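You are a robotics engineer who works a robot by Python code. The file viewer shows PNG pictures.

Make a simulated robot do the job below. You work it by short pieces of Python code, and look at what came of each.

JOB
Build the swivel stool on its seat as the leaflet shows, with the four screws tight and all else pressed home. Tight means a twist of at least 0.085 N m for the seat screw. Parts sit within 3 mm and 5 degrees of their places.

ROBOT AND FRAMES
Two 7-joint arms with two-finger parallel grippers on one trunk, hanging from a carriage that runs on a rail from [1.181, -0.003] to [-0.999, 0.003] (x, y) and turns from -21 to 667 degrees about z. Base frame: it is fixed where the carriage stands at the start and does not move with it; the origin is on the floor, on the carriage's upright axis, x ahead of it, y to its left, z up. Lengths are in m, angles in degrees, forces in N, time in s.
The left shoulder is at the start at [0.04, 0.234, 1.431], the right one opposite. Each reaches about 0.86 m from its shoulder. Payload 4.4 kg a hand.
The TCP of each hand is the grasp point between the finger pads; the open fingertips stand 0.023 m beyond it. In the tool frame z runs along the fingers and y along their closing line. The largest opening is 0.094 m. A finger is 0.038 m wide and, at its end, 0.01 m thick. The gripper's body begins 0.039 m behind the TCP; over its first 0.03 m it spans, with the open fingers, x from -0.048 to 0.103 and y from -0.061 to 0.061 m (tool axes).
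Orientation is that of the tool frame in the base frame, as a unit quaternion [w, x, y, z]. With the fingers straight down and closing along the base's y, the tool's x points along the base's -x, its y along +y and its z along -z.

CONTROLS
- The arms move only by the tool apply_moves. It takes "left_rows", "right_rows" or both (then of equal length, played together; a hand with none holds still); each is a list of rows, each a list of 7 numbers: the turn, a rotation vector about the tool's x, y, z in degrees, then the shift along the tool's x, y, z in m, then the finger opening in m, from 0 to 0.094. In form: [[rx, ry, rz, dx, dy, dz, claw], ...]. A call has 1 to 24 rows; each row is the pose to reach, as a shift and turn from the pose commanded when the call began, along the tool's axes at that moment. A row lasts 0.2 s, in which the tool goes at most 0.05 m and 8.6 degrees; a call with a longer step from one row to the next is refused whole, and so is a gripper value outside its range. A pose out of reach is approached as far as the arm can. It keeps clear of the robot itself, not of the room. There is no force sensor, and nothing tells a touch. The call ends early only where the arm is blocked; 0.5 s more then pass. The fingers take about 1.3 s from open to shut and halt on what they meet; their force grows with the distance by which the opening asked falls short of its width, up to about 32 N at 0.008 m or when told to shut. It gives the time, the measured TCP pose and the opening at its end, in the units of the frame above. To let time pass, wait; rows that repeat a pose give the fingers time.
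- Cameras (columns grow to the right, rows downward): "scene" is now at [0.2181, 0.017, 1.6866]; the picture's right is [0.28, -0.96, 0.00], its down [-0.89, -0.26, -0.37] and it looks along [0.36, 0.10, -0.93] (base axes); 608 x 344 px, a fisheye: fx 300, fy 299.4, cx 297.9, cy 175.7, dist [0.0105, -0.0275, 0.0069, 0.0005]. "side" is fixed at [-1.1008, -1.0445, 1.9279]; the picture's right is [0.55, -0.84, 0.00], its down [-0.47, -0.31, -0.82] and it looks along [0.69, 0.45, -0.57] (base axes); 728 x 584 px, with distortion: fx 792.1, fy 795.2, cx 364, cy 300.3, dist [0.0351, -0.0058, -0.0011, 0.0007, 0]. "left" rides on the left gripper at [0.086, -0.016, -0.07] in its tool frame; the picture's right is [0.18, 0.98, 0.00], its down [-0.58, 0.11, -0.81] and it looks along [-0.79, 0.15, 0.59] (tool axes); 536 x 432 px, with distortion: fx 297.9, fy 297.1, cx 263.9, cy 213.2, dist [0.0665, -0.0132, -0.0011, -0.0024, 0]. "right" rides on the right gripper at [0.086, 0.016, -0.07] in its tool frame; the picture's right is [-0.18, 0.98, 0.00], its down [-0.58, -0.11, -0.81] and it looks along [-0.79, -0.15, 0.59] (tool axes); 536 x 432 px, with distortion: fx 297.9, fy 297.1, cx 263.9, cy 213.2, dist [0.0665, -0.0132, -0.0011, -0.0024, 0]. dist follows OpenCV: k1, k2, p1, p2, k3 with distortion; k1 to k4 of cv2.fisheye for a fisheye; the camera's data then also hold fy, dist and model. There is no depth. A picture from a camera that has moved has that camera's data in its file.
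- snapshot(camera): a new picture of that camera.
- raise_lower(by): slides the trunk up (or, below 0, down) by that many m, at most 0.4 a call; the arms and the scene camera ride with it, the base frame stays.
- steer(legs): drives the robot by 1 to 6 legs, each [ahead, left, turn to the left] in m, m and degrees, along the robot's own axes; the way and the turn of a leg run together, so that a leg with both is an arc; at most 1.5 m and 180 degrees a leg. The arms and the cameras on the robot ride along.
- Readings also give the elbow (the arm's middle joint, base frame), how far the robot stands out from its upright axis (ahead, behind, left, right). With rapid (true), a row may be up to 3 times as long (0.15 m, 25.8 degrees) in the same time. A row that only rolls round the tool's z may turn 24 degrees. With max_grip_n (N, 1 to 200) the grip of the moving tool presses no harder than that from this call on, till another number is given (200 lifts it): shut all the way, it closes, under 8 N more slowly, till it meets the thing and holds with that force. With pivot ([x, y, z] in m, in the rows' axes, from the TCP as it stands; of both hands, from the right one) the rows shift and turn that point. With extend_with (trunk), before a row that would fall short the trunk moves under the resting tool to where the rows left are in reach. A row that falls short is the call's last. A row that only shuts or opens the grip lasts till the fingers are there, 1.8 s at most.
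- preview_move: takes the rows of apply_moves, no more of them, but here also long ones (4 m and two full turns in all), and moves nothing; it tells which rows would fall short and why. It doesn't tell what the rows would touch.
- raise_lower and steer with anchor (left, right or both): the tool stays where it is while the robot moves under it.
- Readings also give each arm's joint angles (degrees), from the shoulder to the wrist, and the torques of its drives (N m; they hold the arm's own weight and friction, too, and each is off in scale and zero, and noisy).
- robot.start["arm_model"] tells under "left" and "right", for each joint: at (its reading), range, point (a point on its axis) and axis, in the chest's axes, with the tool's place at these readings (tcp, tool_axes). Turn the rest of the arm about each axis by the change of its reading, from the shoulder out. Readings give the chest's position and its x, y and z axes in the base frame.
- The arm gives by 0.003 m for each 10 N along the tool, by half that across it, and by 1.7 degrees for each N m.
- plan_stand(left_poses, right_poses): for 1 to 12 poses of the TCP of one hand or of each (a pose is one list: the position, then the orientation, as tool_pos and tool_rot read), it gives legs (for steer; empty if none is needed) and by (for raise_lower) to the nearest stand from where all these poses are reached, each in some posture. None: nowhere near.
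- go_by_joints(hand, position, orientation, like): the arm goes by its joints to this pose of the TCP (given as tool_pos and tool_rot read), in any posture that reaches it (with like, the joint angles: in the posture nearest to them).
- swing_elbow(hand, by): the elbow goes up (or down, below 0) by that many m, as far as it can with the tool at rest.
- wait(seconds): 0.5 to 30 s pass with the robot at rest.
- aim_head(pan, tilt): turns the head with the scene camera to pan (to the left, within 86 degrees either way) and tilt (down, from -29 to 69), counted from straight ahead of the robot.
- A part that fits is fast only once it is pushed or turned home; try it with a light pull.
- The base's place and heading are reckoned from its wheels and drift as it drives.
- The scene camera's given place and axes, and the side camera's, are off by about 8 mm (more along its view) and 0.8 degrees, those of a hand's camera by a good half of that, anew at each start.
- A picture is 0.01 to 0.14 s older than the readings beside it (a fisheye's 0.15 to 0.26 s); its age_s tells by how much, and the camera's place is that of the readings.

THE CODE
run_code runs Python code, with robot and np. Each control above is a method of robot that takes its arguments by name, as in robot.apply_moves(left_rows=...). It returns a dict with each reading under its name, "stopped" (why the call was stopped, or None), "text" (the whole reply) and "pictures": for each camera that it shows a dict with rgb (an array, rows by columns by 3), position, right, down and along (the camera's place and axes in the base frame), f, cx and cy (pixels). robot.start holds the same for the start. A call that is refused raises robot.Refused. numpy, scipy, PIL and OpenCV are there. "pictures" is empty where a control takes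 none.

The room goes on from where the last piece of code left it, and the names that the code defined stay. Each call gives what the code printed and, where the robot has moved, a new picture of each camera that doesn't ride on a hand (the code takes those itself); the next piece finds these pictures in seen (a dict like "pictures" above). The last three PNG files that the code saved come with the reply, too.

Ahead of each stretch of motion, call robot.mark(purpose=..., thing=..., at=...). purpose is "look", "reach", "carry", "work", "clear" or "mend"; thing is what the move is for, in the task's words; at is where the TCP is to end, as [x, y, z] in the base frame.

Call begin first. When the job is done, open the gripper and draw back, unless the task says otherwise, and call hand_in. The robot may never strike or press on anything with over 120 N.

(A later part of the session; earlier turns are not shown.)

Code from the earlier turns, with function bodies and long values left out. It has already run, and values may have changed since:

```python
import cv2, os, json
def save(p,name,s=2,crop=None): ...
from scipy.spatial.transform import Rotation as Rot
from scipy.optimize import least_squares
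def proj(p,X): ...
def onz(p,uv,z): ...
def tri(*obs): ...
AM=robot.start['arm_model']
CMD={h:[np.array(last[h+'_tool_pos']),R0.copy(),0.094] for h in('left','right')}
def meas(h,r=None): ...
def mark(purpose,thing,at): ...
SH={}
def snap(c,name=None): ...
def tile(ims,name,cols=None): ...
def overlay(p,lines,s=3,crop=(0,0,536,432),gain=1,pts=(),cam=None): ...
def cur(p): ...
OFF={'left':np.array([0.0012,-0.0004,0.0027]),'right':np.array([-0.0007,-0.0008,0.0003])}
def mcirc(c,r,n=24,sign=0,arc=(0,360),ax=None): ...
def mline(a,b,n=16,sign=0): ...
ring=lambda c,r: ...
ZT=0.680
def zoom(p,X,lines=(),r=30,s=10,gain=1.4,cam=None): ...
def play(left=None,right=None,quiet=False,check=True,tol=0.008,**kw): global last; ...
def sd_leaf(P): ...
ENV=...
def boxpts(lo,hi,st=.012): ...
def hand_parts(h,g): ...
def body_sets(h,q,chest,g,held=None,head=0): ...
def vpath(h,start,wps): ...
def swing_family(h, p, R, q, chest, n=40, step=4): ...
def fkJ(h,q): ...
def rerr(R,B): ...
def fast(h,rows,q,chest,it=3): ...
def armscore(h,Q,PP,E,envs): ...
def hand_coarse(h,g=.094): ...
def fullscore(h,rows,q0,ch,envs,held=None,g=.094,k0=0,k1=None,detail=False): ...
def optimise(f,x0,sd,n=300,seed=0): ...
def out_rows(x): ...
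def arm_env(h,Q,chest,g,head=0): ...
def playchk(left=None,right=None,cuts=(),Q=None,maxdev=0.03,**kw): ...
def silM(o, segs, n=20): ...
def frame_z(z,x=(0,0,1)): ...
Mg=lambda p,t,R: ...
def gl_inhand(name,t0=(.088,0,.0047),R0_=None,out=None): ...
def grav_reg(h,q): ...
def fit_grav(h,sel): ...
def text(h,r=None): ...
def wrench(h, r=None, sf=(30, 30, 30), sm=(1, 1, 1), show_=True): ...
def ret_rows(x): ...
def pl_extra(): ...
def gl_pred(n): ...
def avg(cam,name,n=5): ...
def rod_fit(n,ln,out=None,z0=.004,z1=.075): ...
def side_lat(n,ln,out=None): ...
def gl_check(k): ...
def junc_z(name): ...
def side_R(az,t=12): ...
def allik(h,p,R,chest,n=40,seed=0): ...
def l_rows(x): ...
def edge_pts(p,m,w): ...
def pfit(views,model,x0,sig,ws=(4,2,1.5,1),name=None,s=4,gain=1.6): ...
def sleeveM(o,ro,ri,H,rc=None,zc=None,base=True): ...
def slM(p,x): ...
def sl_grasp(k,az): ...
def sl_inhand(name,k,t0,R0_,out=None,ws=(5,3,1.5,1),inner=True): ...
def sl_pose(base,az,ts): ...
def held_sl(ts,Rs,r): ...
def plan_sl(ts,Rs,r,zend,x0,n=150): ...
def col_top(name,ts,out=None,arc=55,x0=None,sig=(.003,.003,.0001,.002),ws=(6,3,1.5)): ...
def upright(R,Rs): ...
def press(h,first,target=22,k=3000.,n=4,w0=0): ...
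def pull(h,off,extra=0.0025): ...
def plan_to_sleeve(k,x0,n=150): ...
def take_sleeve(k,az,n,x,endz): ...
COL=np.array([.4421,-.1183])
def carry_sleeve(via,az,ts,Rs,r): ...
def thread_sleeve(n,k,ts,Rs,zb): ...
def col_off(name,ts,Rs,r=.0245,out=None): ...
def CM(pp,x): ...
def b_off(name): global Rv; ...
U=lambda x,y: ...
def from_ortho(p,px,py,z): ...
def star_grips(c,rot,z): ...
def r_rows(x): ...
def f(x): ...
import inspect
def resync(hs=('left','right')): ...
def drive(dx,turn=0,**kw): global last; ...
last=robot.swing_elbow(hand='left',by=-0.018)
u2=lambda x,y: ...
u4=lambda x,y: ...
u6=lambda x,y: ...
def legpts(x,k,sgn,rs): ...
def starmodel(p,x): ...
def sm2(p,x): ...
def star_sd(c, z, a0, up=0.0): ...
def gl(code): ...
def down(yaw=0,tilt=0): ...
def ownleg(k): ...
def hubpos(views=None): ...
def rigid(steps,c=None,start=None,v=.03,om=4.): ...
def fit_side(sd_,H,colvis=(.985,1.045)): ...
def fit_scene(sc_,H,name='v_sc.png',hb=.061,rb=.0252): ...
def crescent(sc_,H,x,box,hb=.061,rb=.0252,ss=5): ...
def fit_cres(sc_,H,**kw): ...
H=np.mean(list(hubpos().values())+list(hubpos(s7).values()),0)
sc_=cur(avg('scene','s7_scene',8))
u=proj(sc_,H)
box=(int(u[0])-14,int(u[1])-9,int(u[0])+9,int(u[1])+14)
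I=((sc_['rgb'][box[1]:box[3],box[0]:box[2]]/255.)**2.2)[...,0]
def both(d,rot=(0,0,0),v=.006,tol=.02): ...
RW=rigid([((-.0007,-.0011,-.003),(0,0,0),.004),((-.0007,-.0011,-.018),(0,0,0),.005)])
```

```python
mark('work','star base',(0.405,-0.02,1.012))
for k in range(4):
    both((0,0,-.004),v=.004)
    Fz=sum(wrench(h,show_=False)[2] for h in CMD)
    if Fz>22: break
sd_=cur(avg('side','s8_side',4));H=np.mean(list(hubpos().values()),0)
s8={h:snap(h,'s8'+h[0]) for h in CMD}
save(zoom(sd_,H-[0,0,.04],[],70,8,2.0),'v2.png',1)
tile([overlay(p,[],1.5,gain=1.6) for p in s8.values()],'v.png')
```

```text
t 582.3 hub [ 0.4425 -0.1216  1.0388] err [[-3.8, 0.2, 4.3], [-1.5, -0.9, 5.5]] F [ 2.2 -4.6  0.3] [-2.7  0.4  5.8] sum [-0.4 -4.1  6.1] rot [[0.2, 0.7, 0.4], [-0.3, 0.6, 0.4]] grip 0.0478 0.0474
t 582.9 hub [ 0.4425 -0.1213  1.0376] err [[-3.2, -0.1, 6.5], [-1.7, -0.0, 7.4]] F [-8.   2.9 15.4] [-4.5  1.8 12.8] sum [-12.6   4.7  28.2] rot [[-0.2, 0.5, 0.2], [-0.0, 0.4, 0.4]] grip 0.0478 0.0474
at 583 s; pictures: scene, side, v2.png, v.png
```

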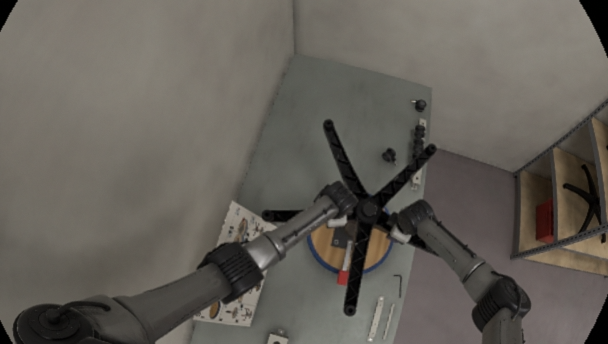

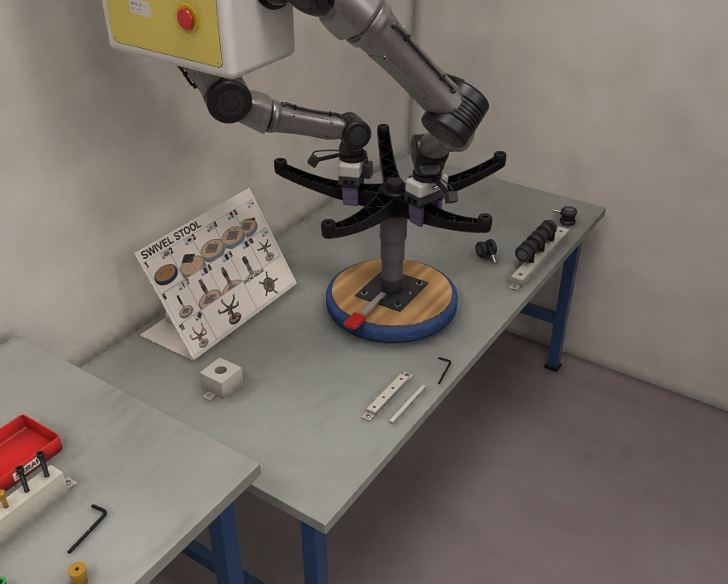

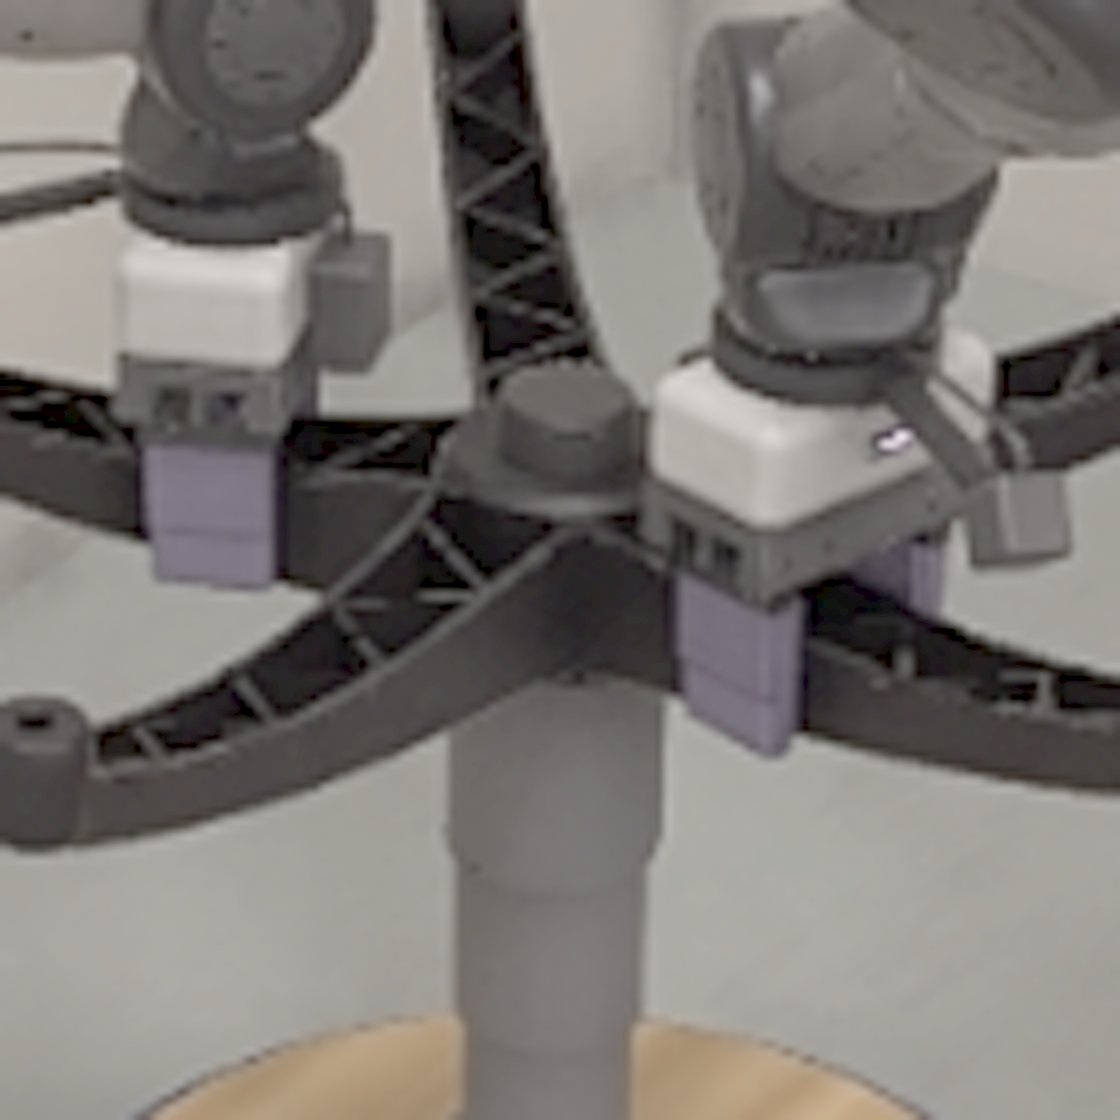

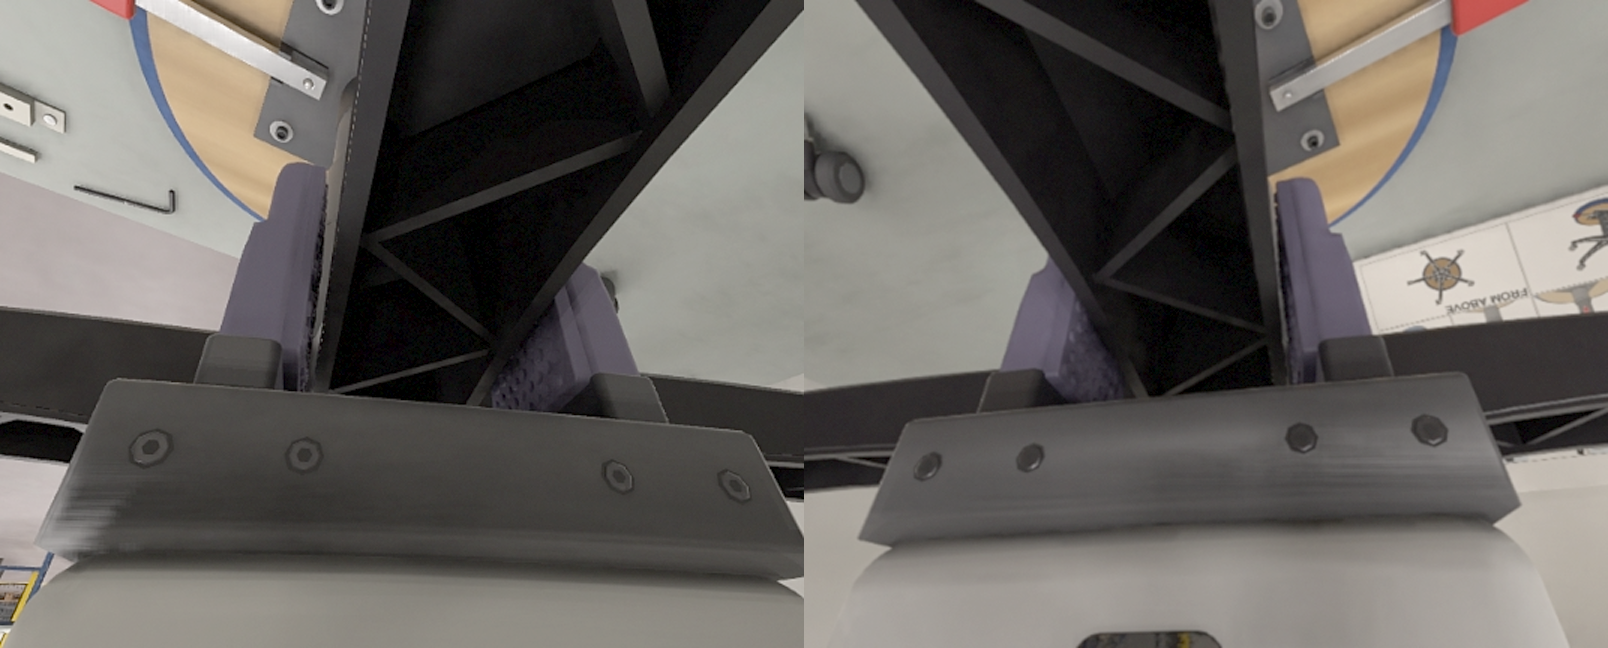

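```python
both((.0015,0,-.003),v=.004)
s9_side=avg('side','s9_side',4);s9={h:snap(h,'s9'+h[0]) for h in CMD};print(hubpos(s9))
ez=np.mean([(meas(h)[0]-CMD[h][0]-OFF[h])[2] for h in CMD]);print(ez)
both((-.0015,0,ez+.003),v=.005)
s10_side=avg('side','s10_side',4);s10={h:snap(h,'s10'+h[0]) for h in CMD};print(hubpos(s10))
def shift(a,b,box):
    A=cv2.cvtColor(a['rgb'],cv2.COLOR_RGB2GRAY).astype(np.float32)[box[1]:box[3],box[0]:box[2]];B=cv2.cvtColor(b['rgb'],cv2.COLOR_RGB2GRAY).astype(np.float32)[box[1]:box[3],box[0]:box[2]]
    W=np.eye(2,3,dtype=np.float32);cv2.findTransformECC(A,B,W,cv2.MOTION_TRANSLATION,(3,100,1e-6),None,1);return np.round(W[:,2],2)
for n,b in (('tip182',(315,210,345,242)),('tip254',(472,205,498,238)),('tip326',(487,143,512,175)),('seat',(330,290,460,345)),('sleeve',(378,225,410,275))): print(n,shift(s9_side,s10_side,b))
```

```text
t 583.6 hub [ 0.4427 -0.1213  1.0385] err [[-4.5, -0.3, 9.3], [-2.9, -0.0, 10.0]] F [-12.3   7.   23.3] [-9.  -0.1 24.1] sum [-21.2   7.   47.3] rot [[-0.8, 0.4, 0.4], [0.5, -0.2, 0.4]] grip 0.0478 0.0477
{'left': array([ 0.4429, -0.1224,  1.0388]), 'right': array([ 0.4419, -0.121 ,  1.0395])}
0.009659598929764784
t 584.6 hub [ 0.4423 -0.1211  1.0362] err [[-3.6, 0.3, -2.9], [-1.9, -0.1, -2.1]] F [  0.9  -0.8 -11.7] [  1.6   1.8 -11.8] sum [  2.5   1.  -23.5] rot [[0.8, 0.8, 0.4], [-0.8, -0.1, 0.4]] grip 0.0478 0.0477
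{'left': array([ 0.4416, -0.1221,  1.0364]), 'right': array([ 0.4417, -0.1197,  1.037 ])}
tip182 [-0.13  0.18]
tip254 [-0.11  0.03]
tip326 [-0.17 -0.12]
seat [-0.03  0.05]
sleeve [-0.02 -0.05]
at 585 s; pictures: scene, side
```

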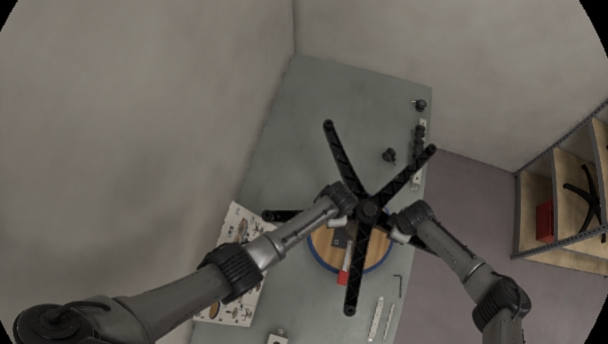

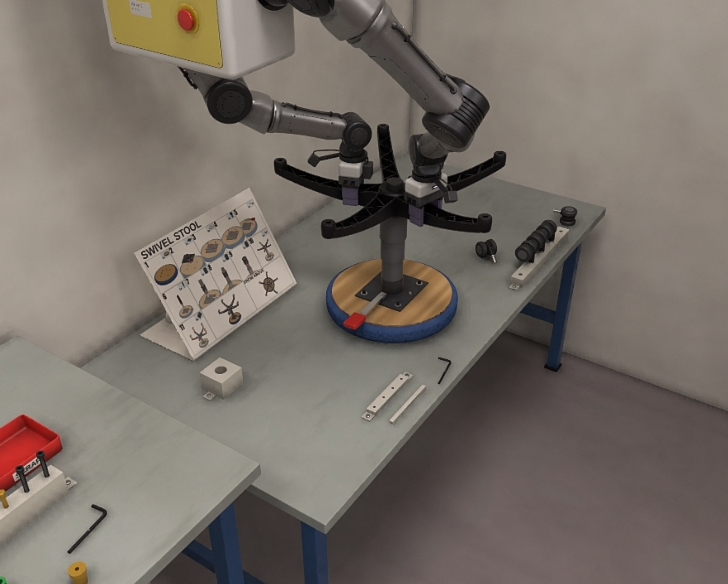

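```python
both((0,0,.0016),v=.004)
s11_side=avg('side','s11_side',4)
for n,b in (('tip182',(315,210,345,242)),('tip254',(472,205,498,238)),('tip326',(487,143,512,175)),('seat',(330,290,460,345)),('sleeve',(378,225,410,275))): print(n,shift(s9_side,s11_side,b))
```

```text
t 585.3 hub [ 0.4398 -0.1214  1.0369] err [[-6.0, -0.6, -3.3], [-4.6, 0.2, -2.1]] F [-4.5 -0.9 -9.9] [ -1.1   2.7 -14.8] sum [ -5.6   1.8 -24.8] rot [[1.0, 0.9, 0.4], [-1.2, 0.0, 0.4]] grip 0.0478 0.0477
tip182 [-1.02  0.65]
tip254 [-0.79  0.49]
tip326 [-0.7   0.33]
seat [-0.67  0.58]
sleeve [-0.67  0.56]
at 585 s; pictures: scene, side
```

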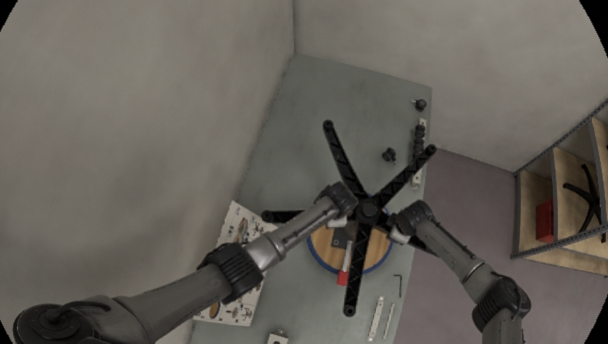

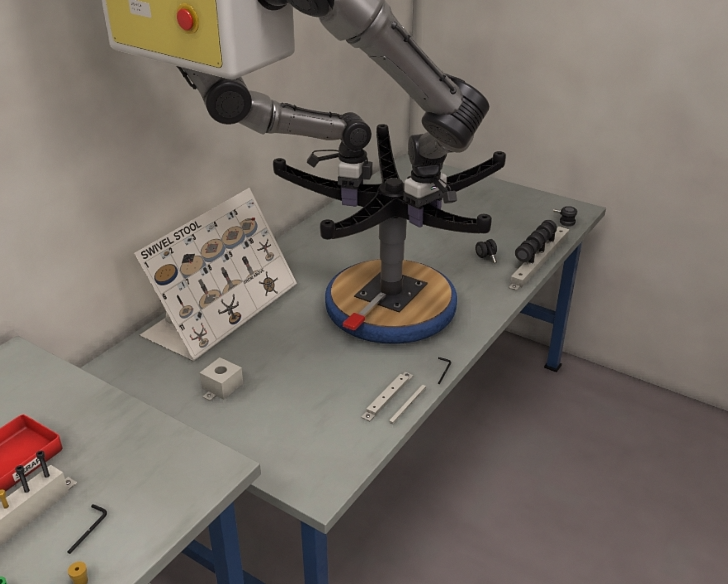

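```python
both((0,0,-.0042),v=.004)
K4=np.array([.79,-.22,.705]);K5=np.array([1.15,-.33,.705]);KR=np.array([.86,-.35,.75])
ims=[zoom(SH['s1r'],K5,[],55,6,1.8),zoom(SH['s6r'],K4,[],41,8,1.8),zoom(SH['s5l'],K4,[],41,8,1.8),zoom(SH['s5l'],KR,[],55,6,1.8),zoom(SH['ref_r'],KR,[],66,5,1.8),zoom(SH['s9_side'],(K4+KR)/2,[],47,7,1.8)]
tile(ims,'v.png',3)
```

```text
t 586.2 hub [ 0.4397 -0.1215  1.0374] err [[-5.8, -0.8, 0.8], [-4.4, 0.2, 2.0]] F [-3.6 -1.4 -3.5] [-0.8  2.7 -5.8] sum [-4.4  1.3 -9.3] rot [[0.7, 0.9, 0.2], [-0.9, -0.0, 0.5]] grip 0.0478 0.0477
at 586 s; pictures: scene, side, v.png
```

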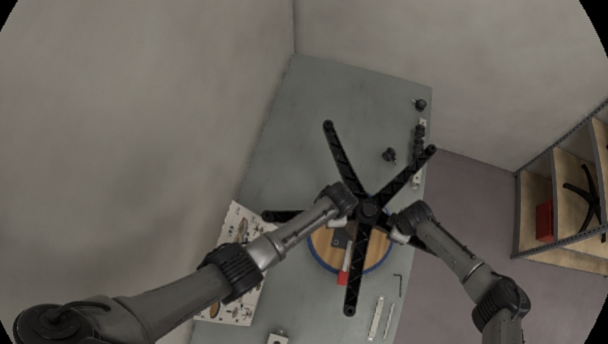

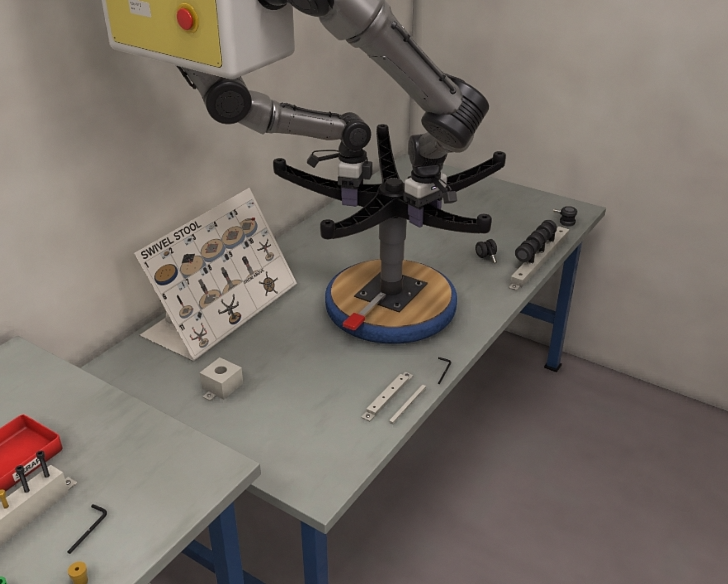

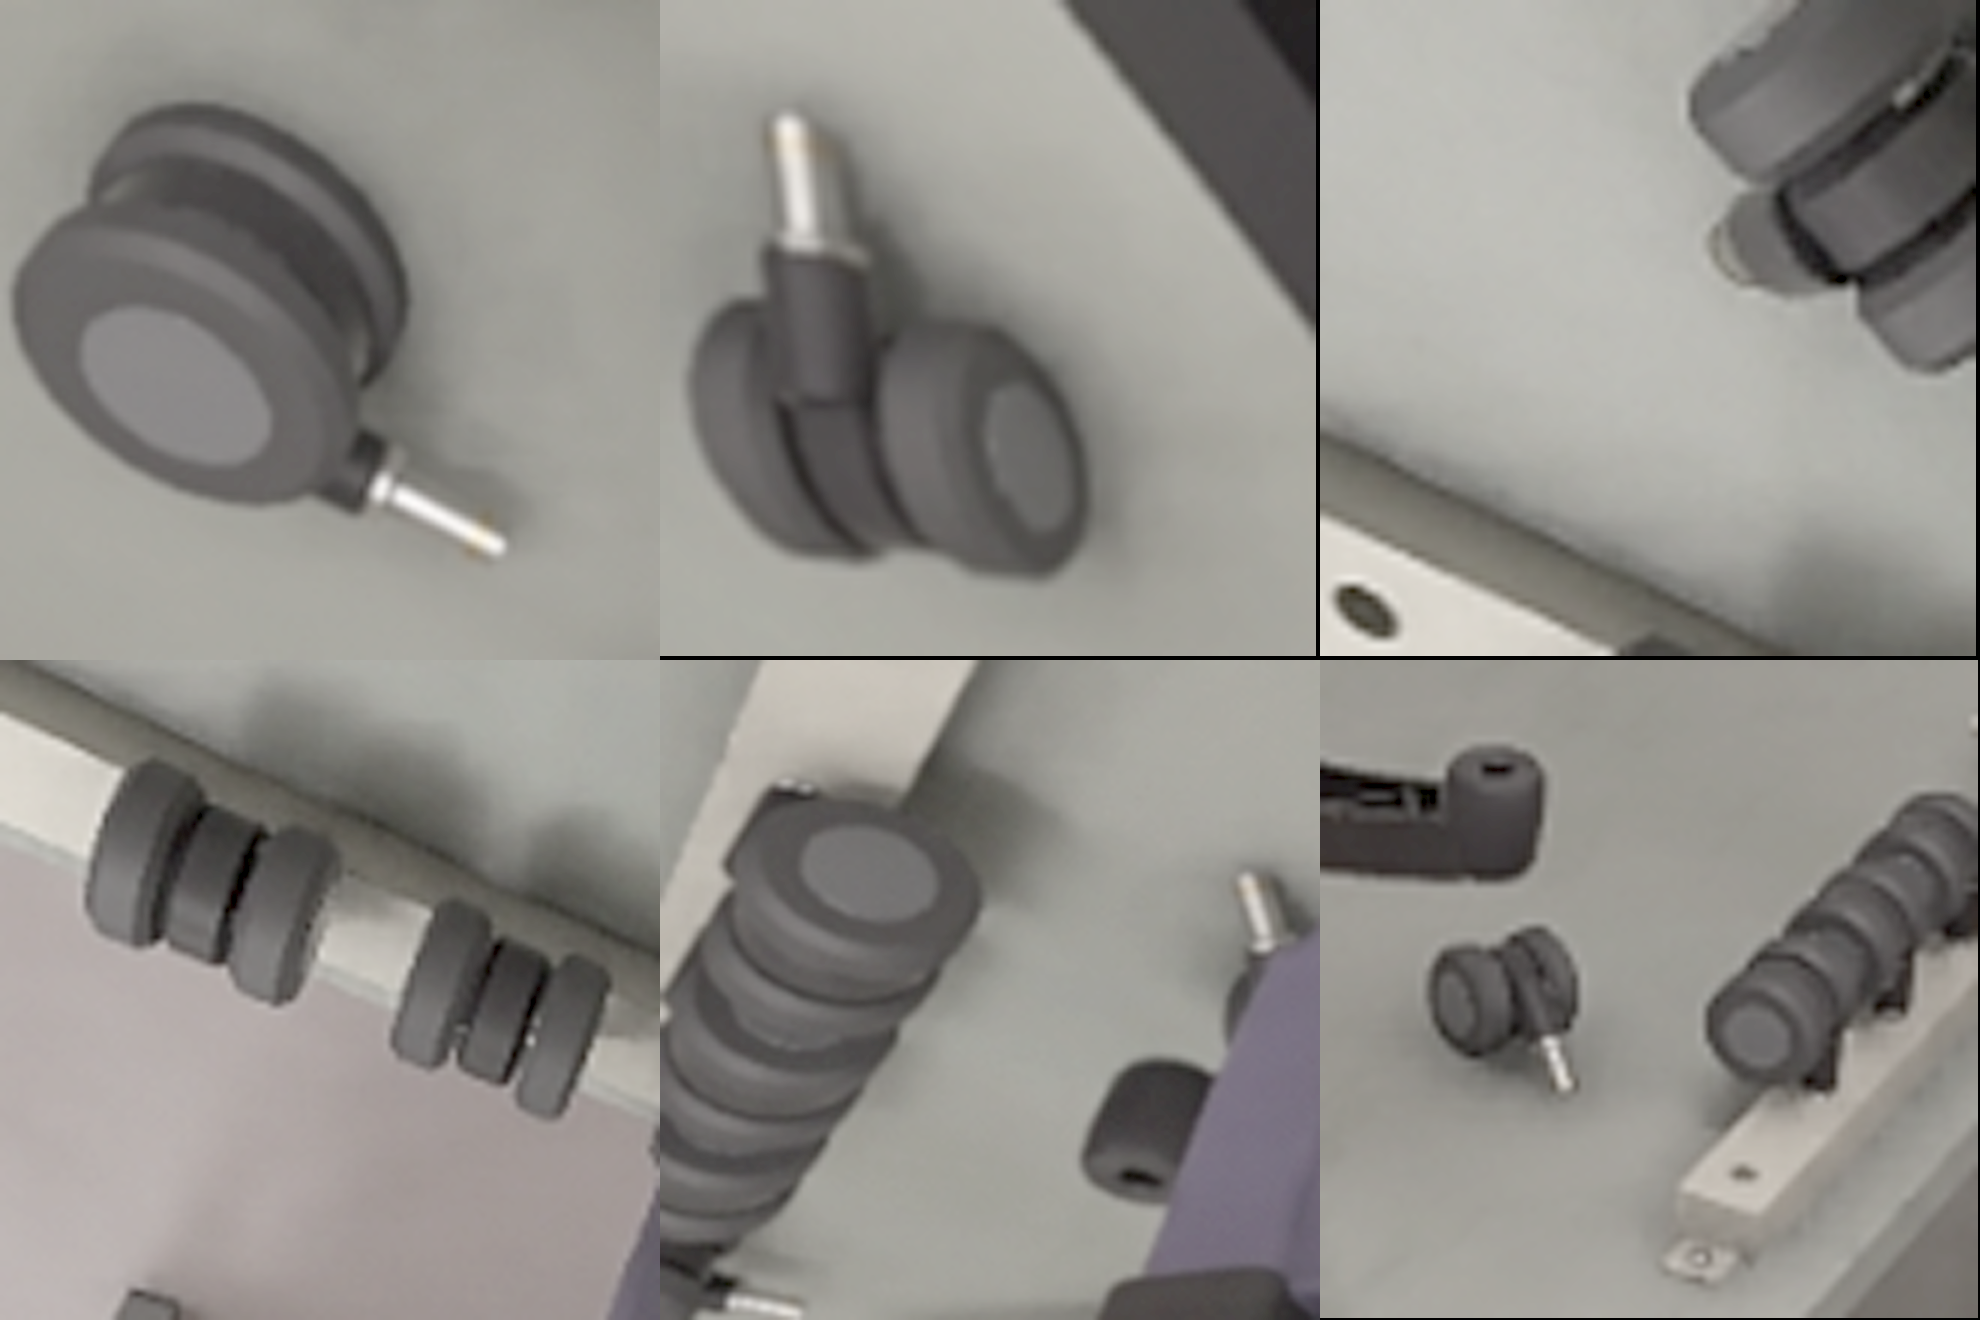

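```python
CD=dict(rw=.026,yo=.026,yi=.009,ch=.003,rh=.024,yh=.007,e=.018,rb=.0085,zb=.032,rs=.0053,zt=.057,rc=.0135)
def c_sdf(P,D):
    r=np.hypot(P[:,0],P[:,2]);y=np.abs(P[:,1]);rs=np.hypot(P[:,0]-D['e'],P[:,1])
    w=np.maximum.reduce([r-D['rw'],y-D['yo'],D['yi']-y,(r-D['rw']+y-D['yo']+D['ch'])/1.414])
    return np.minimum.reduce([w,np.maximum(r-D['rh'],y-D['yh']),np.maximum.reduce([rs-D['rb'],P[:,2]-D['zb'],.004-P[:,2]]),np.maximum.reduce([rs-D['rs'],P[:,2]-D['zt'],.004-P[:,2]])])
AXY=np.array([[1,0,0],[0,0,-1],[0,1,0.]])
def c_edges(o,D,n=36):
    m=[];tag=[]
    def add(a,t): m.append(a);tag.extend([t]*len(a))
    for s in(1,-1):
        add(mcirc([0,s*(D['yo']-D['ch']),0],D['rw'],n,ax=AXY),0);add(mcirc([0,s*D['yo'],0],D['rw']-D['ch'],n,ax=AXY),0);add(mcirc([0,s*D['yi'],0],D['rw'],n,ax=AXY),0)
        add(mcirc([0,s*(D['yo']+.0001),0],D['rc'],n,ax=AXY),1)
        d=np.hypot(o[0],o[2]);a=np.arctan2(o[2],o[0]);b=np.arccos(min(D['rw']/d,1))
        for k in(1,-1):
            u=D['rw']*np.array([np.cos(a+k*b),0,np.sin(a+k*b)]);add(mline(u+[0,s*(D['yi']+.002),0],u+[0,s*(D['yo']-D['ch']-.001),0],5),0)
    E=np.array([D['e'],0,0])
    a=silM(o-E,[(.02,D['rb'],D['zb']-.001,D['rb'])],6);a[:,:3]+=E;add(a,0)
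    a=silM(o-E,[(D['zb']+.004,D['rs'],D['zt']-.005,D['rs'])],8);a[:,:3]+=E;add(a,2)
    add(mcirc(E+[0,0,D['zb']],D['rb'],16),0);add(mcirc(E+[0,0,D['zt']],D['rs']*.8,10),3)
    return np.concatenate(m),np.array(tag)
def c_vis(o,D,tags=(0,1,2,3)):
    m,tag=c_edges(o,D);P=m[:,:3];d=P-o;L=np.linalg.norm(d,axis=1);d/=L[:,None];t=np.linspace(.0015,.07,70)
    near=c_sdf((P[:,None]-t[None,:,None]*d[:,None]).reshape(-1,3),D).reshape(len(P),-1).min(1)>-.00015
    far=c_sdf((P[:,None]+t[None,:,None]*d[:,None]).reshape(-1,3),D).reshape(len(P),-1).min(1)>-.0002
    return near&(far|(tag==1))&np.isin(tag,tags)
def c_world(o,c,R,D,vis=None):
    ol=R.T@(np.array(o)-c);m,_=c_edges(ol,D);v=c_vis(ol,D) if vis is None else vis;m=m[v]
    return np.c_[m[:,:3]@R.T+c,m[:,3:6]@R.T,m[:,6]]
def c_show(p,cs,D=None,r=50,s=6,gain=1.8):
    cam=cur(p);u=proj(cam,np.mean([c+R@[.005,0,.012] for c,R in cs],0));H,W=p['rgb'].shape[:2];x0=int(np.clip(u[0]-r,0,W-2*r));y0=int(np.clip(u[1]-r,0,H-2*r))
    im=overlay(p,[],s,(x0,y0,x0+2*r,y0+2*r),gain)
    for c,R in cs:
        for q in proj(cam,c_world(cam['position'],c,R,D or CD)[:,:3]): cv2.circle(im,tuple(np.round((q-[x0,y0]+.5)*s-.5).astype(int)),2,(0,255,0),-1)
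    return im
def fr(x,z):
    z=np.array(z,float);z/=np.linalg.norm(z);x=np.array(x,float);x-=z*(x@z);x/=np.linalg.norm(x);return np.c_[x,np.cross(z,x),z]
# first guesses from clicked points
def zpx(p,X,r,s,uv):
    u=proj(cur(p),X);H,W=p['rgb'].shape[:2];x0=int(np.clip(u[0]-r,0,W-2*r));y0=int(np.clip(u[1]-r,0,H-2*r));return ((uv[0]+.5)/s-.5+x0,(uv[1]+.5)/s-.5+y0)
p=SH['s1r'];A=onz(cur(p),zpx(p,K5,55,6,(176,386)),.732);B=onz(cur(p),zpx(p,K5,55,6,(500,548)),.706);C=onz(cur(p),zpx(p,K5,55,6,(378,478)),.706);print('K5 cap',A,'tip',B,'collar',C)
p=SH['s6r'];q=SH['s9_side'];M_=(K4+KR)/2
print('K4 tip',tri((cur(p),zpx(p,K4,41,8,(795-660,120))),(cur(q),zpx(q,M_,47,7,(1566-1320,1088-660)))),onz(cur(p),zpx(p,K4,41,8,(795-660,120)),.684),onz(cur(q),zpx(q,M_,47,7,(1566-1320,1088-660)),.684))
print('K4 cap',onz(cur(p),zpx(p,K4,41,8,(1030-660,455)),.706),onz(cur(q),zpx(q,M_,47,7,(1455-1320,1000-660)),.706))
p=SH['s5l'];print('rack',[onz(cur(p),zpx(p,KR,55,6,uv),.748) for uv in ((208,885-660),(502,1012-660))])
```

```text
K5 cap [ 1.1568 -0.3452  0.732 ] tip [ 1.1715 -0.2896  0.706 ] collar [ 1.1728 -0.3129  0.706 ]
K4 tip (array([ 0.7991, -0.2601,  0.6867]), array([0.0001, 0.0001])) [ 0.8012 -0.2598  0.684 ] [ 0.8033 -0.2585  0.684 ]
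K4 cap [ 0.8065 -0.2015  0.706 ] [ 0.8084 -0.2013  0.706 ]
rack [array([ 0.8251, -0.3334,  0.748 ]), array([ 0.9002, -0.3331,  0.748 ])]
at 586 s; pictures: none, as the robot has not moved
```

```python
def R4(az,el): 
    a,e=np.radians([az,el]);return fr([np.sin(e)*np.cos(a),np.sin(e)*np.sin(a),np.cos(e)],[np.cos(e)*np.cos(a),np.cos(e)*np.sin(a),-np.sin(e)])
def R5(az): a=np.radians(az);return fr([np.sin(a),-np.cos(a),0],[np.cos(a),np.sin(a),0])
def RRk(az): a=np.radians(az);return fr([np.cos(a),np.sin(a),0],[0,0,-1])
keys=['rw','yo','yi','ch','e','rb','zb','zt','rc','rs']
def unpack(x):
    D=dict(CD);D.update(zip(keys,x[:10]));y=x[10:]
    return D,{'K5':(np.r_[y[0:2],ZT+D['yo']],R5(y[2])),'K4':(np.r_[y[3:5],ZT+D['rw']],R4(y[5],y[6])),'K1':(np.r_[y[7:9],y[9]],RRk(y[10])),'K2':(np.r_[y[11:13],y[9]],RRk(y[13]))}
x=np.r_[[CD[k] for k in keys],1.1565,-.3455,92,.829,-.2157,-123,39,.825,-.338,.745,-90,.900,-.338,-90]
D,KP=unpack(x)
VV=[('s1r',['K5']),('s6r',['K4']),('s5l',['K4']),('s5l',['K1','K2']),('ref_r',['K1']),('s9_side',['K4'])]
tile([c_show(SH[n],[KP[k] for k in ks],D,55,6) for n,ks in VV],'v.png',3)
```

```text
at 586 s; pictures: v.png
```

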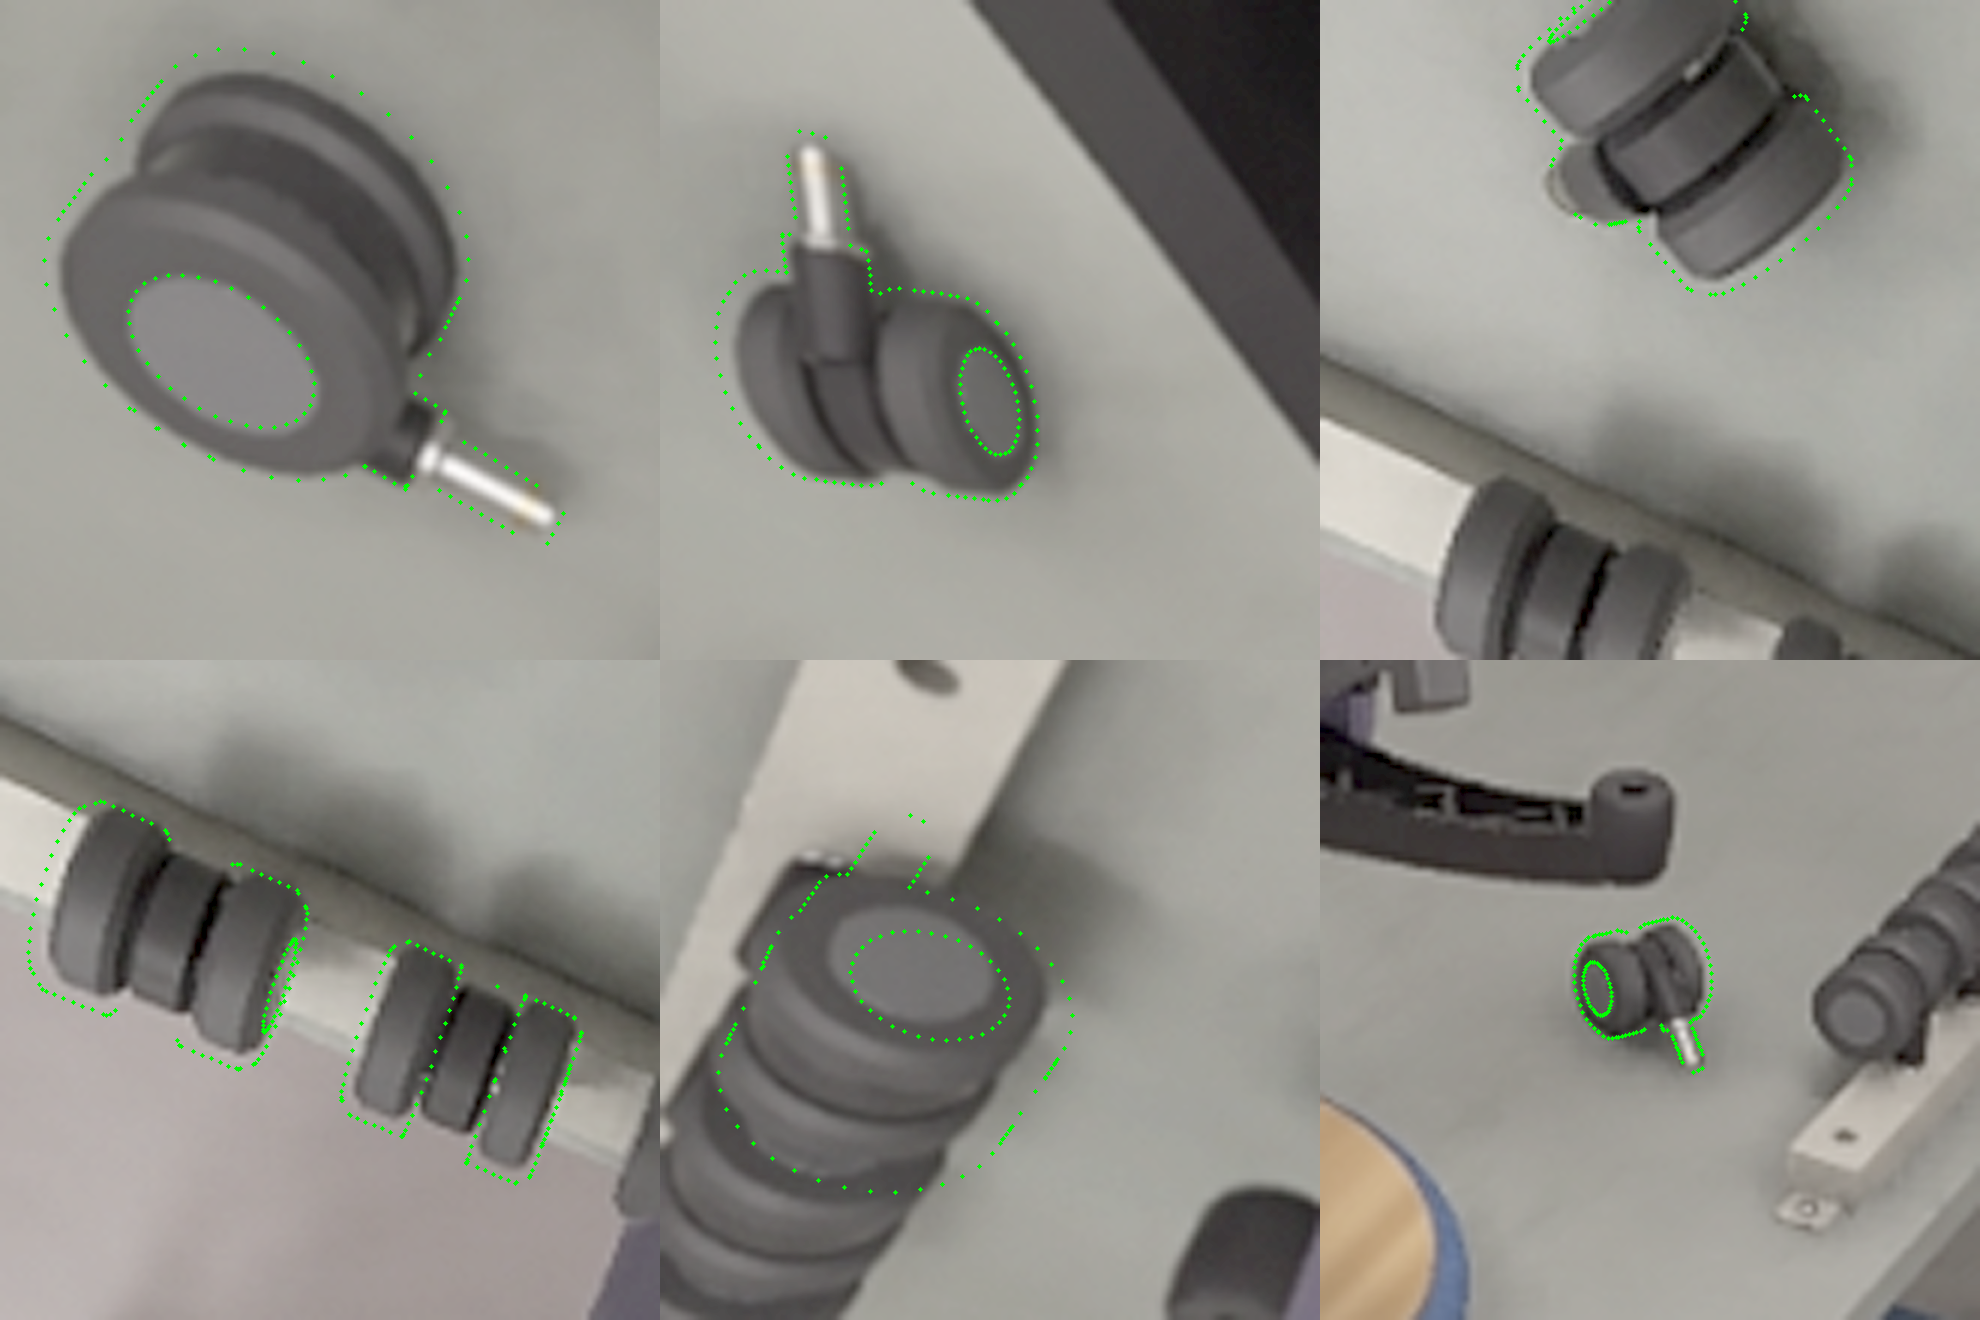

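```python
def gfit(items,x0,sig,ws=(4,3,2,1.5,1.2),tags=(0,1,2,3)):
    # items: list of (cam, f) with f(x)->(c,R,D)
    x0=np.array(x0,float);sig=np.array(sig,float);x=x0.copy()
    for w in ws:
        E=[]
        for cam,f in items:
            c,R,D=f(x);o=np.array(cam['position']);v=c_vis(R.T@(o-c),D,tags);E.append((cam,f,v)+edge_pts(cam,c_world(o,c,R,D,v),w))
        def F(y):
            out=[]
            for cam,f,v,ok,e,nn in E:
                c,R,D=f(y);out.append(((proj(cam,c_world(cam['position'],c,R,D,v)[:,:3])-e)*nn).sum(1)[ok]/.4)
            return np.concatenate(out+[(y-x0)/sig])
        r=least_squares(F,x,loss='cauchy',f_scale=max(w*.7,1.),x_scale=sig,max_nfev=12);x=r.x
    sd=np.sqrt(np.diag(np.linalg.inv(r.jac.T@r.jac)))
    return x,sd,(int(sum(e[3].sum() for e in E)),round(float(np.median(np.abs(r.fun[:-len(x)])))*.4,2))
CD.update(rw=.0248,yo=.024,yi=.0095,rh=.023,zt=.056,rs=.005,rb=.008)
x=np.r_[[CD[k] for k in keys],1.1575,-.3455,92,.827,-.2157,-123,39,.825,-.338,.742,-90,.900,-.338,-90,np.zeros(9)]
def item(n,k,j):
    def f(x):
        D,KP=unpack(x);c,R=KP[k];return (c+(x[24+3*j:27+3*j] if j is not None else 0),R,D)
    return (cur(SH[n]),f)
its=[item('s1r','K5',None),item('s6r','K4',0),item('s5l','K4',None),item('s5l','K1',None),item('s5l','K2',None),item('s9_side','K4',1)]
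sig=np.r_[[.001]*10,.003,.003,3,.003,.003,3,3,.003,.003,.0015,2,.003,.003,2,[.002]*9]
x,sd,qq=gfit(its,x,sig);D,KP=unpack(x)
print({k:round(D[k]*1e3,1) for k in keys},qq);print(np.round(x[10:],4))
tile([c_show(SH[n],[(KP[k][0]+sh,KP[k][1]) for k in ks],D,55,6) for (n,ks),sh in zip(VV,(0,x[24:27],0,0,0,x[27:30]))],'v.png',3)
```

```text
{'rw': np.float64(24.9), 'yo': np.float64(24.8), 'yi': np.float64(10.7), 'ch': np.float64(3.3), 'e': np.float64(18.5), 'rb': np.float64(8.2), 'zb': np.float64(30.8), 'zt': np.float64(54.4), 'rc': np.float64(13.8), 'rs': np.float64(1.5)} (735, 0.13)
[   1.1593   -0.345    95.2294    0.8288   -0.2149 -121.4504   37.0516    0.825    -0.343     0.7359  -90.6674    0.9      -0.3435  -90.633    -0.0001
    0.0008    0.0003   -0.0001    0.0011   -0.001     0.        0.        0.    ]
at 586 s; pictures: v.png
```

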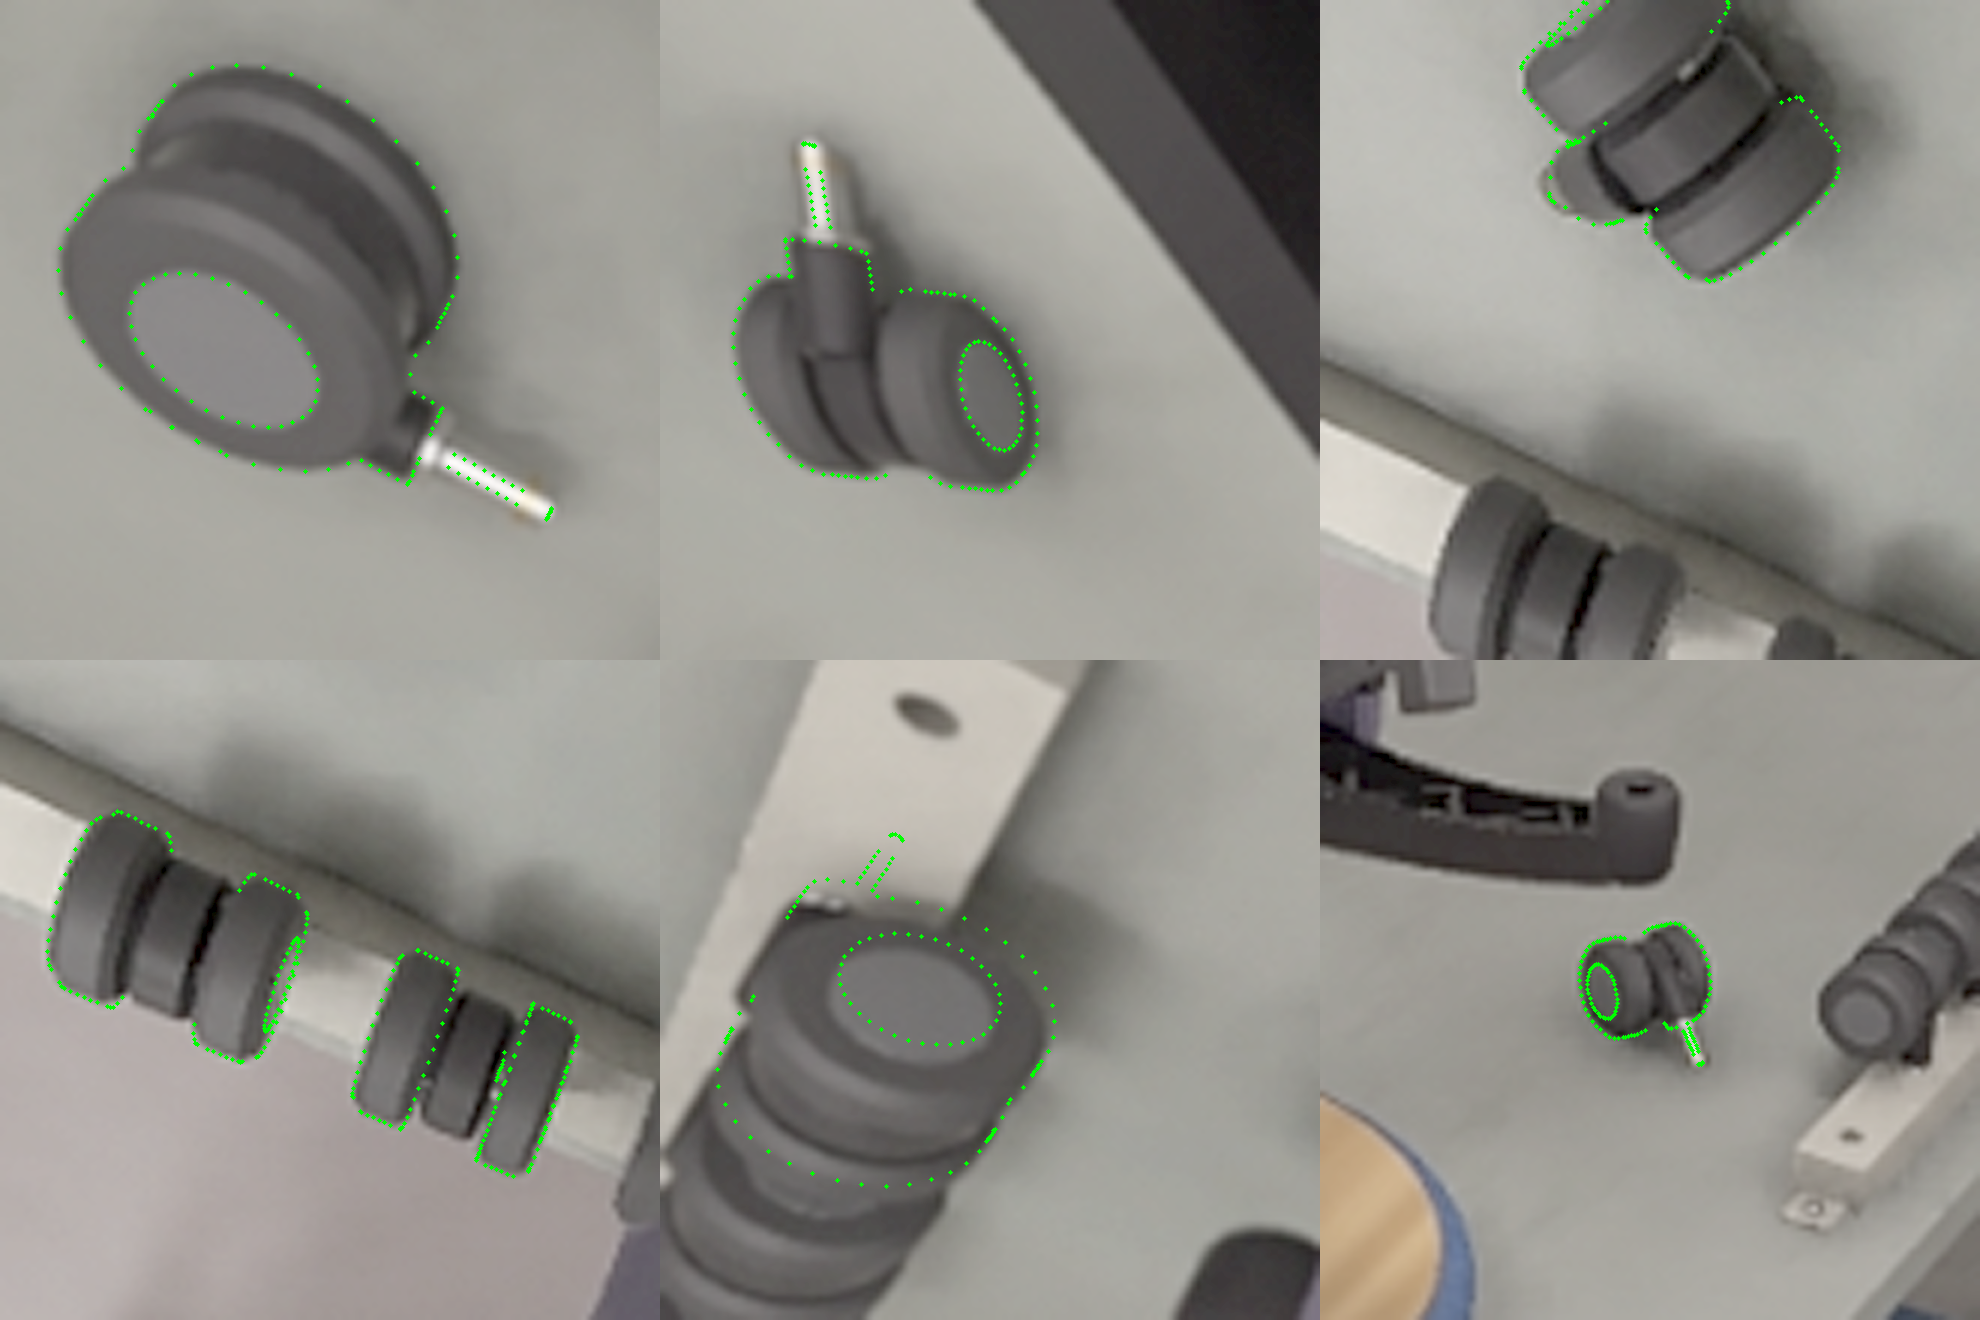

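```python
CD.update({k:float(D[k]) for k in keys});CD.update(rs=.005,rw=.025)
KPOS={'K1':(np.array([.825,-.3435,.738]),RRk(-90)),'K2':(np.array([.900,-.3435,.738]),RRk(-90)),'K3':(np.array([.975,-.3435,.738]),RRk(-90)),'K4':KP['K4'],'K5':KP['K5']}
print(AM['left']['range'],AM['right']['range']);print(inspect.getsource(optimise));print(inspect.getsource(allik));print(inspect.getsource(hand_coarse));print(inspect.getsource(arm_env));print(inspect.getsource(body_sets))
HUB=np.array([.4397,-.1213,1.0374]);SA=182.5
SOCK={a:HUB+[.2985*np.cos(np.radians(a+.5)),.2985*np.sin(np.radians(a+.5)),.043] for a in(182,254,326,38,110)}
sc_=avg('scene','s12_scene',5);sd_=avg('side','s12_side',4)
tile([zoom(q,SOCK[a],[ring(SOCK[a],.0055),ring(SOCK[a],.016)],12,14,2.2) for q in(sc_,sd_) for a in SOCK],'v.png',5)
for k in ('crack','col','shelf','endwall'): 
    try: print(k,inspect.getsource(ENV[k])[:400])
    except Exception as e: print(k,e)
```

```text
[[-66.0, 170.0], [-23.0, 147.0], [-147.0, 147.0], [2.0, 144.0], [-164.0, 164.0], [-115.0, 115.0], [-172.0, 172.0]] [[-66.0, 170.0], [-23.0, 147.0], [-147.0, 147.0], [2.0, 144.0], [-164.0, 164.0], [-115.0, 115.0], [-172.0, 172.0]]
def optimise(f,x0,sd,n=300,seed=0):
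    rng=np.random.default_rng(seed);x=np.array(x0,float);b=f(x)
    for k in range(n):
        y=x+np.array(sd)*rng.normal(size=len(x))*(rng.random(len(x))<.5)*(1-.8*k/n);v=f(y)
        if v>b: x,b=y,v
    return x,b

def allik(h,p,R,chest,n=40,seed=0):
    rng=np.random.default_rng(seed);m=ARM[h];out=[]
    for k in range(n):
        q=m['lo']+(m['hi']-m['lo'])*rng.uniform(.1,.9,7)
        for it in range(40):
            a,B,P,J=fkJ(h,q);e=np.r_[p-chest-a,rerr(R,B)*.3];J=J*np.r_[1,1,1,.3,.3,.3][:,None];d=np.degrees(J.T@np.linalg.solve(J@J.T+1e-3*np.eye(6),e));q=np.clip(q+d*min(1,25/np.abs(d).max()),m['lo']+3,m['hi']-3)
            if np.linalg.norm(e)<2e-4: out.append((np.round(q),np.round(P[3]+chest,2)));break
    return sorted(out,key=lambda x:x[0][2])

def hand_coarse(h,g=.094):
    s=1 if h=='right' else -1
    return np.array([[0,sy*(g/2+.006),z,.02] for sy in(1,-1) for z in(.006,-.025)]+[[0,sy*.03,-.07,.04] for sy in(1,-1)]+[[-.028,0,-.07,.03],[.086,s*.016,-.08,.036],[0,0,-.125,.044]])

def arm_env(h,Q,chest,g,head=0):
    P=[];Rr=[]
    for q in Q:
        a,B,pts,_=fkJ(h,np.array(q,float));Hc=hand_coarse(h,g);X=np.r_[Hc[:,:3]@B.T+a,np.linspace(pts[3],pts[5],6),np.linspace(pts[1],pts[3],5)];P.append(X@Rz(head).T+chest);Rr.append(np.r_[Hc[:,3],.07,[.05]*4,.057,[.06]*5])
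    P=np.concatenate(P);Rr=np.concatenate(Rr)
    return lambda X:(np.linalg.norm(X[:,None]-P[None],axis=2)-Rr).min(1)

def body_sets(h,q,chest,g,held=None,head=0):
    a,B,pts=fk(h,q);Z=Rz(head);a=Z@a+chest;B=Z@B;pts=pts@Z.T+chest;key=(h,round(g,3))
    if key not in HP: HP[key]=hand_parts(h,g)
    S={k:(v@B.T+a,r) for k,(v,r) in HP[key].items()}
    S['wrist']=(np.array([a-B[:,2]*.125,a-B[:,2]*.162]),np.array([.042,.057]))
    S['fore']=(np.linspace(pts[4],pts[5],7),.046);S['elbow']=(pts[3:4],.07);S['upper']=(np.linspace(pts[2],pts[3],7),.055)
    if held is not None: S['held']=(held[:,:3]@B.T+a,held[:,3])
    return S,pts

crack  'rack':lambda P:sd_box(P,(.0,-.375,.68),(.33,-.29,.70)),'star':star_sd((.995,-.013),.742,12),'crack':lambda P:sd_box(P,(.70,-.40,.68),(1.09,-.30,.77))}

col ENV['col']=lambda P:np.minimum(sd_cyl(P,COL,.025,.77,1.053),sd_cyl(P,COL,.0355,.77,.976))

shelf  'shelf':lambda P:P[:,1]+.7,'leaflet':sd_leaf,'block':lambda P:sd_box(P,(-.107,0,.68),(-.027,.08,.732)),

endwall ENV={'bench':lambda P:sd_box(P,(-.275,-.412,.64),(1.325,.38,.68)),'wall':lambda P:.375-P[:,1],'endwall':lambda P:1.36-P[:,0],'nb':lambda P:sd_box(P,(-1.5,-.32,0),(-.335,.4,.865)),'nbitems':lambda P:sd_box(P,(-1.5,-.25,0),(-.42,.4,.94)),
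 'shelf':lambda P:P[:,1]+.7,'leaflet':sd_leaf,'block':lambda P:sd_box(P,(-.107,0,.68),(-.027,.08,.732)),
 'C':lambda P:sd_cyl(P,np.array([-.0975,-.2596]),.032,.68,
at 586 s; pictures: v.png
```

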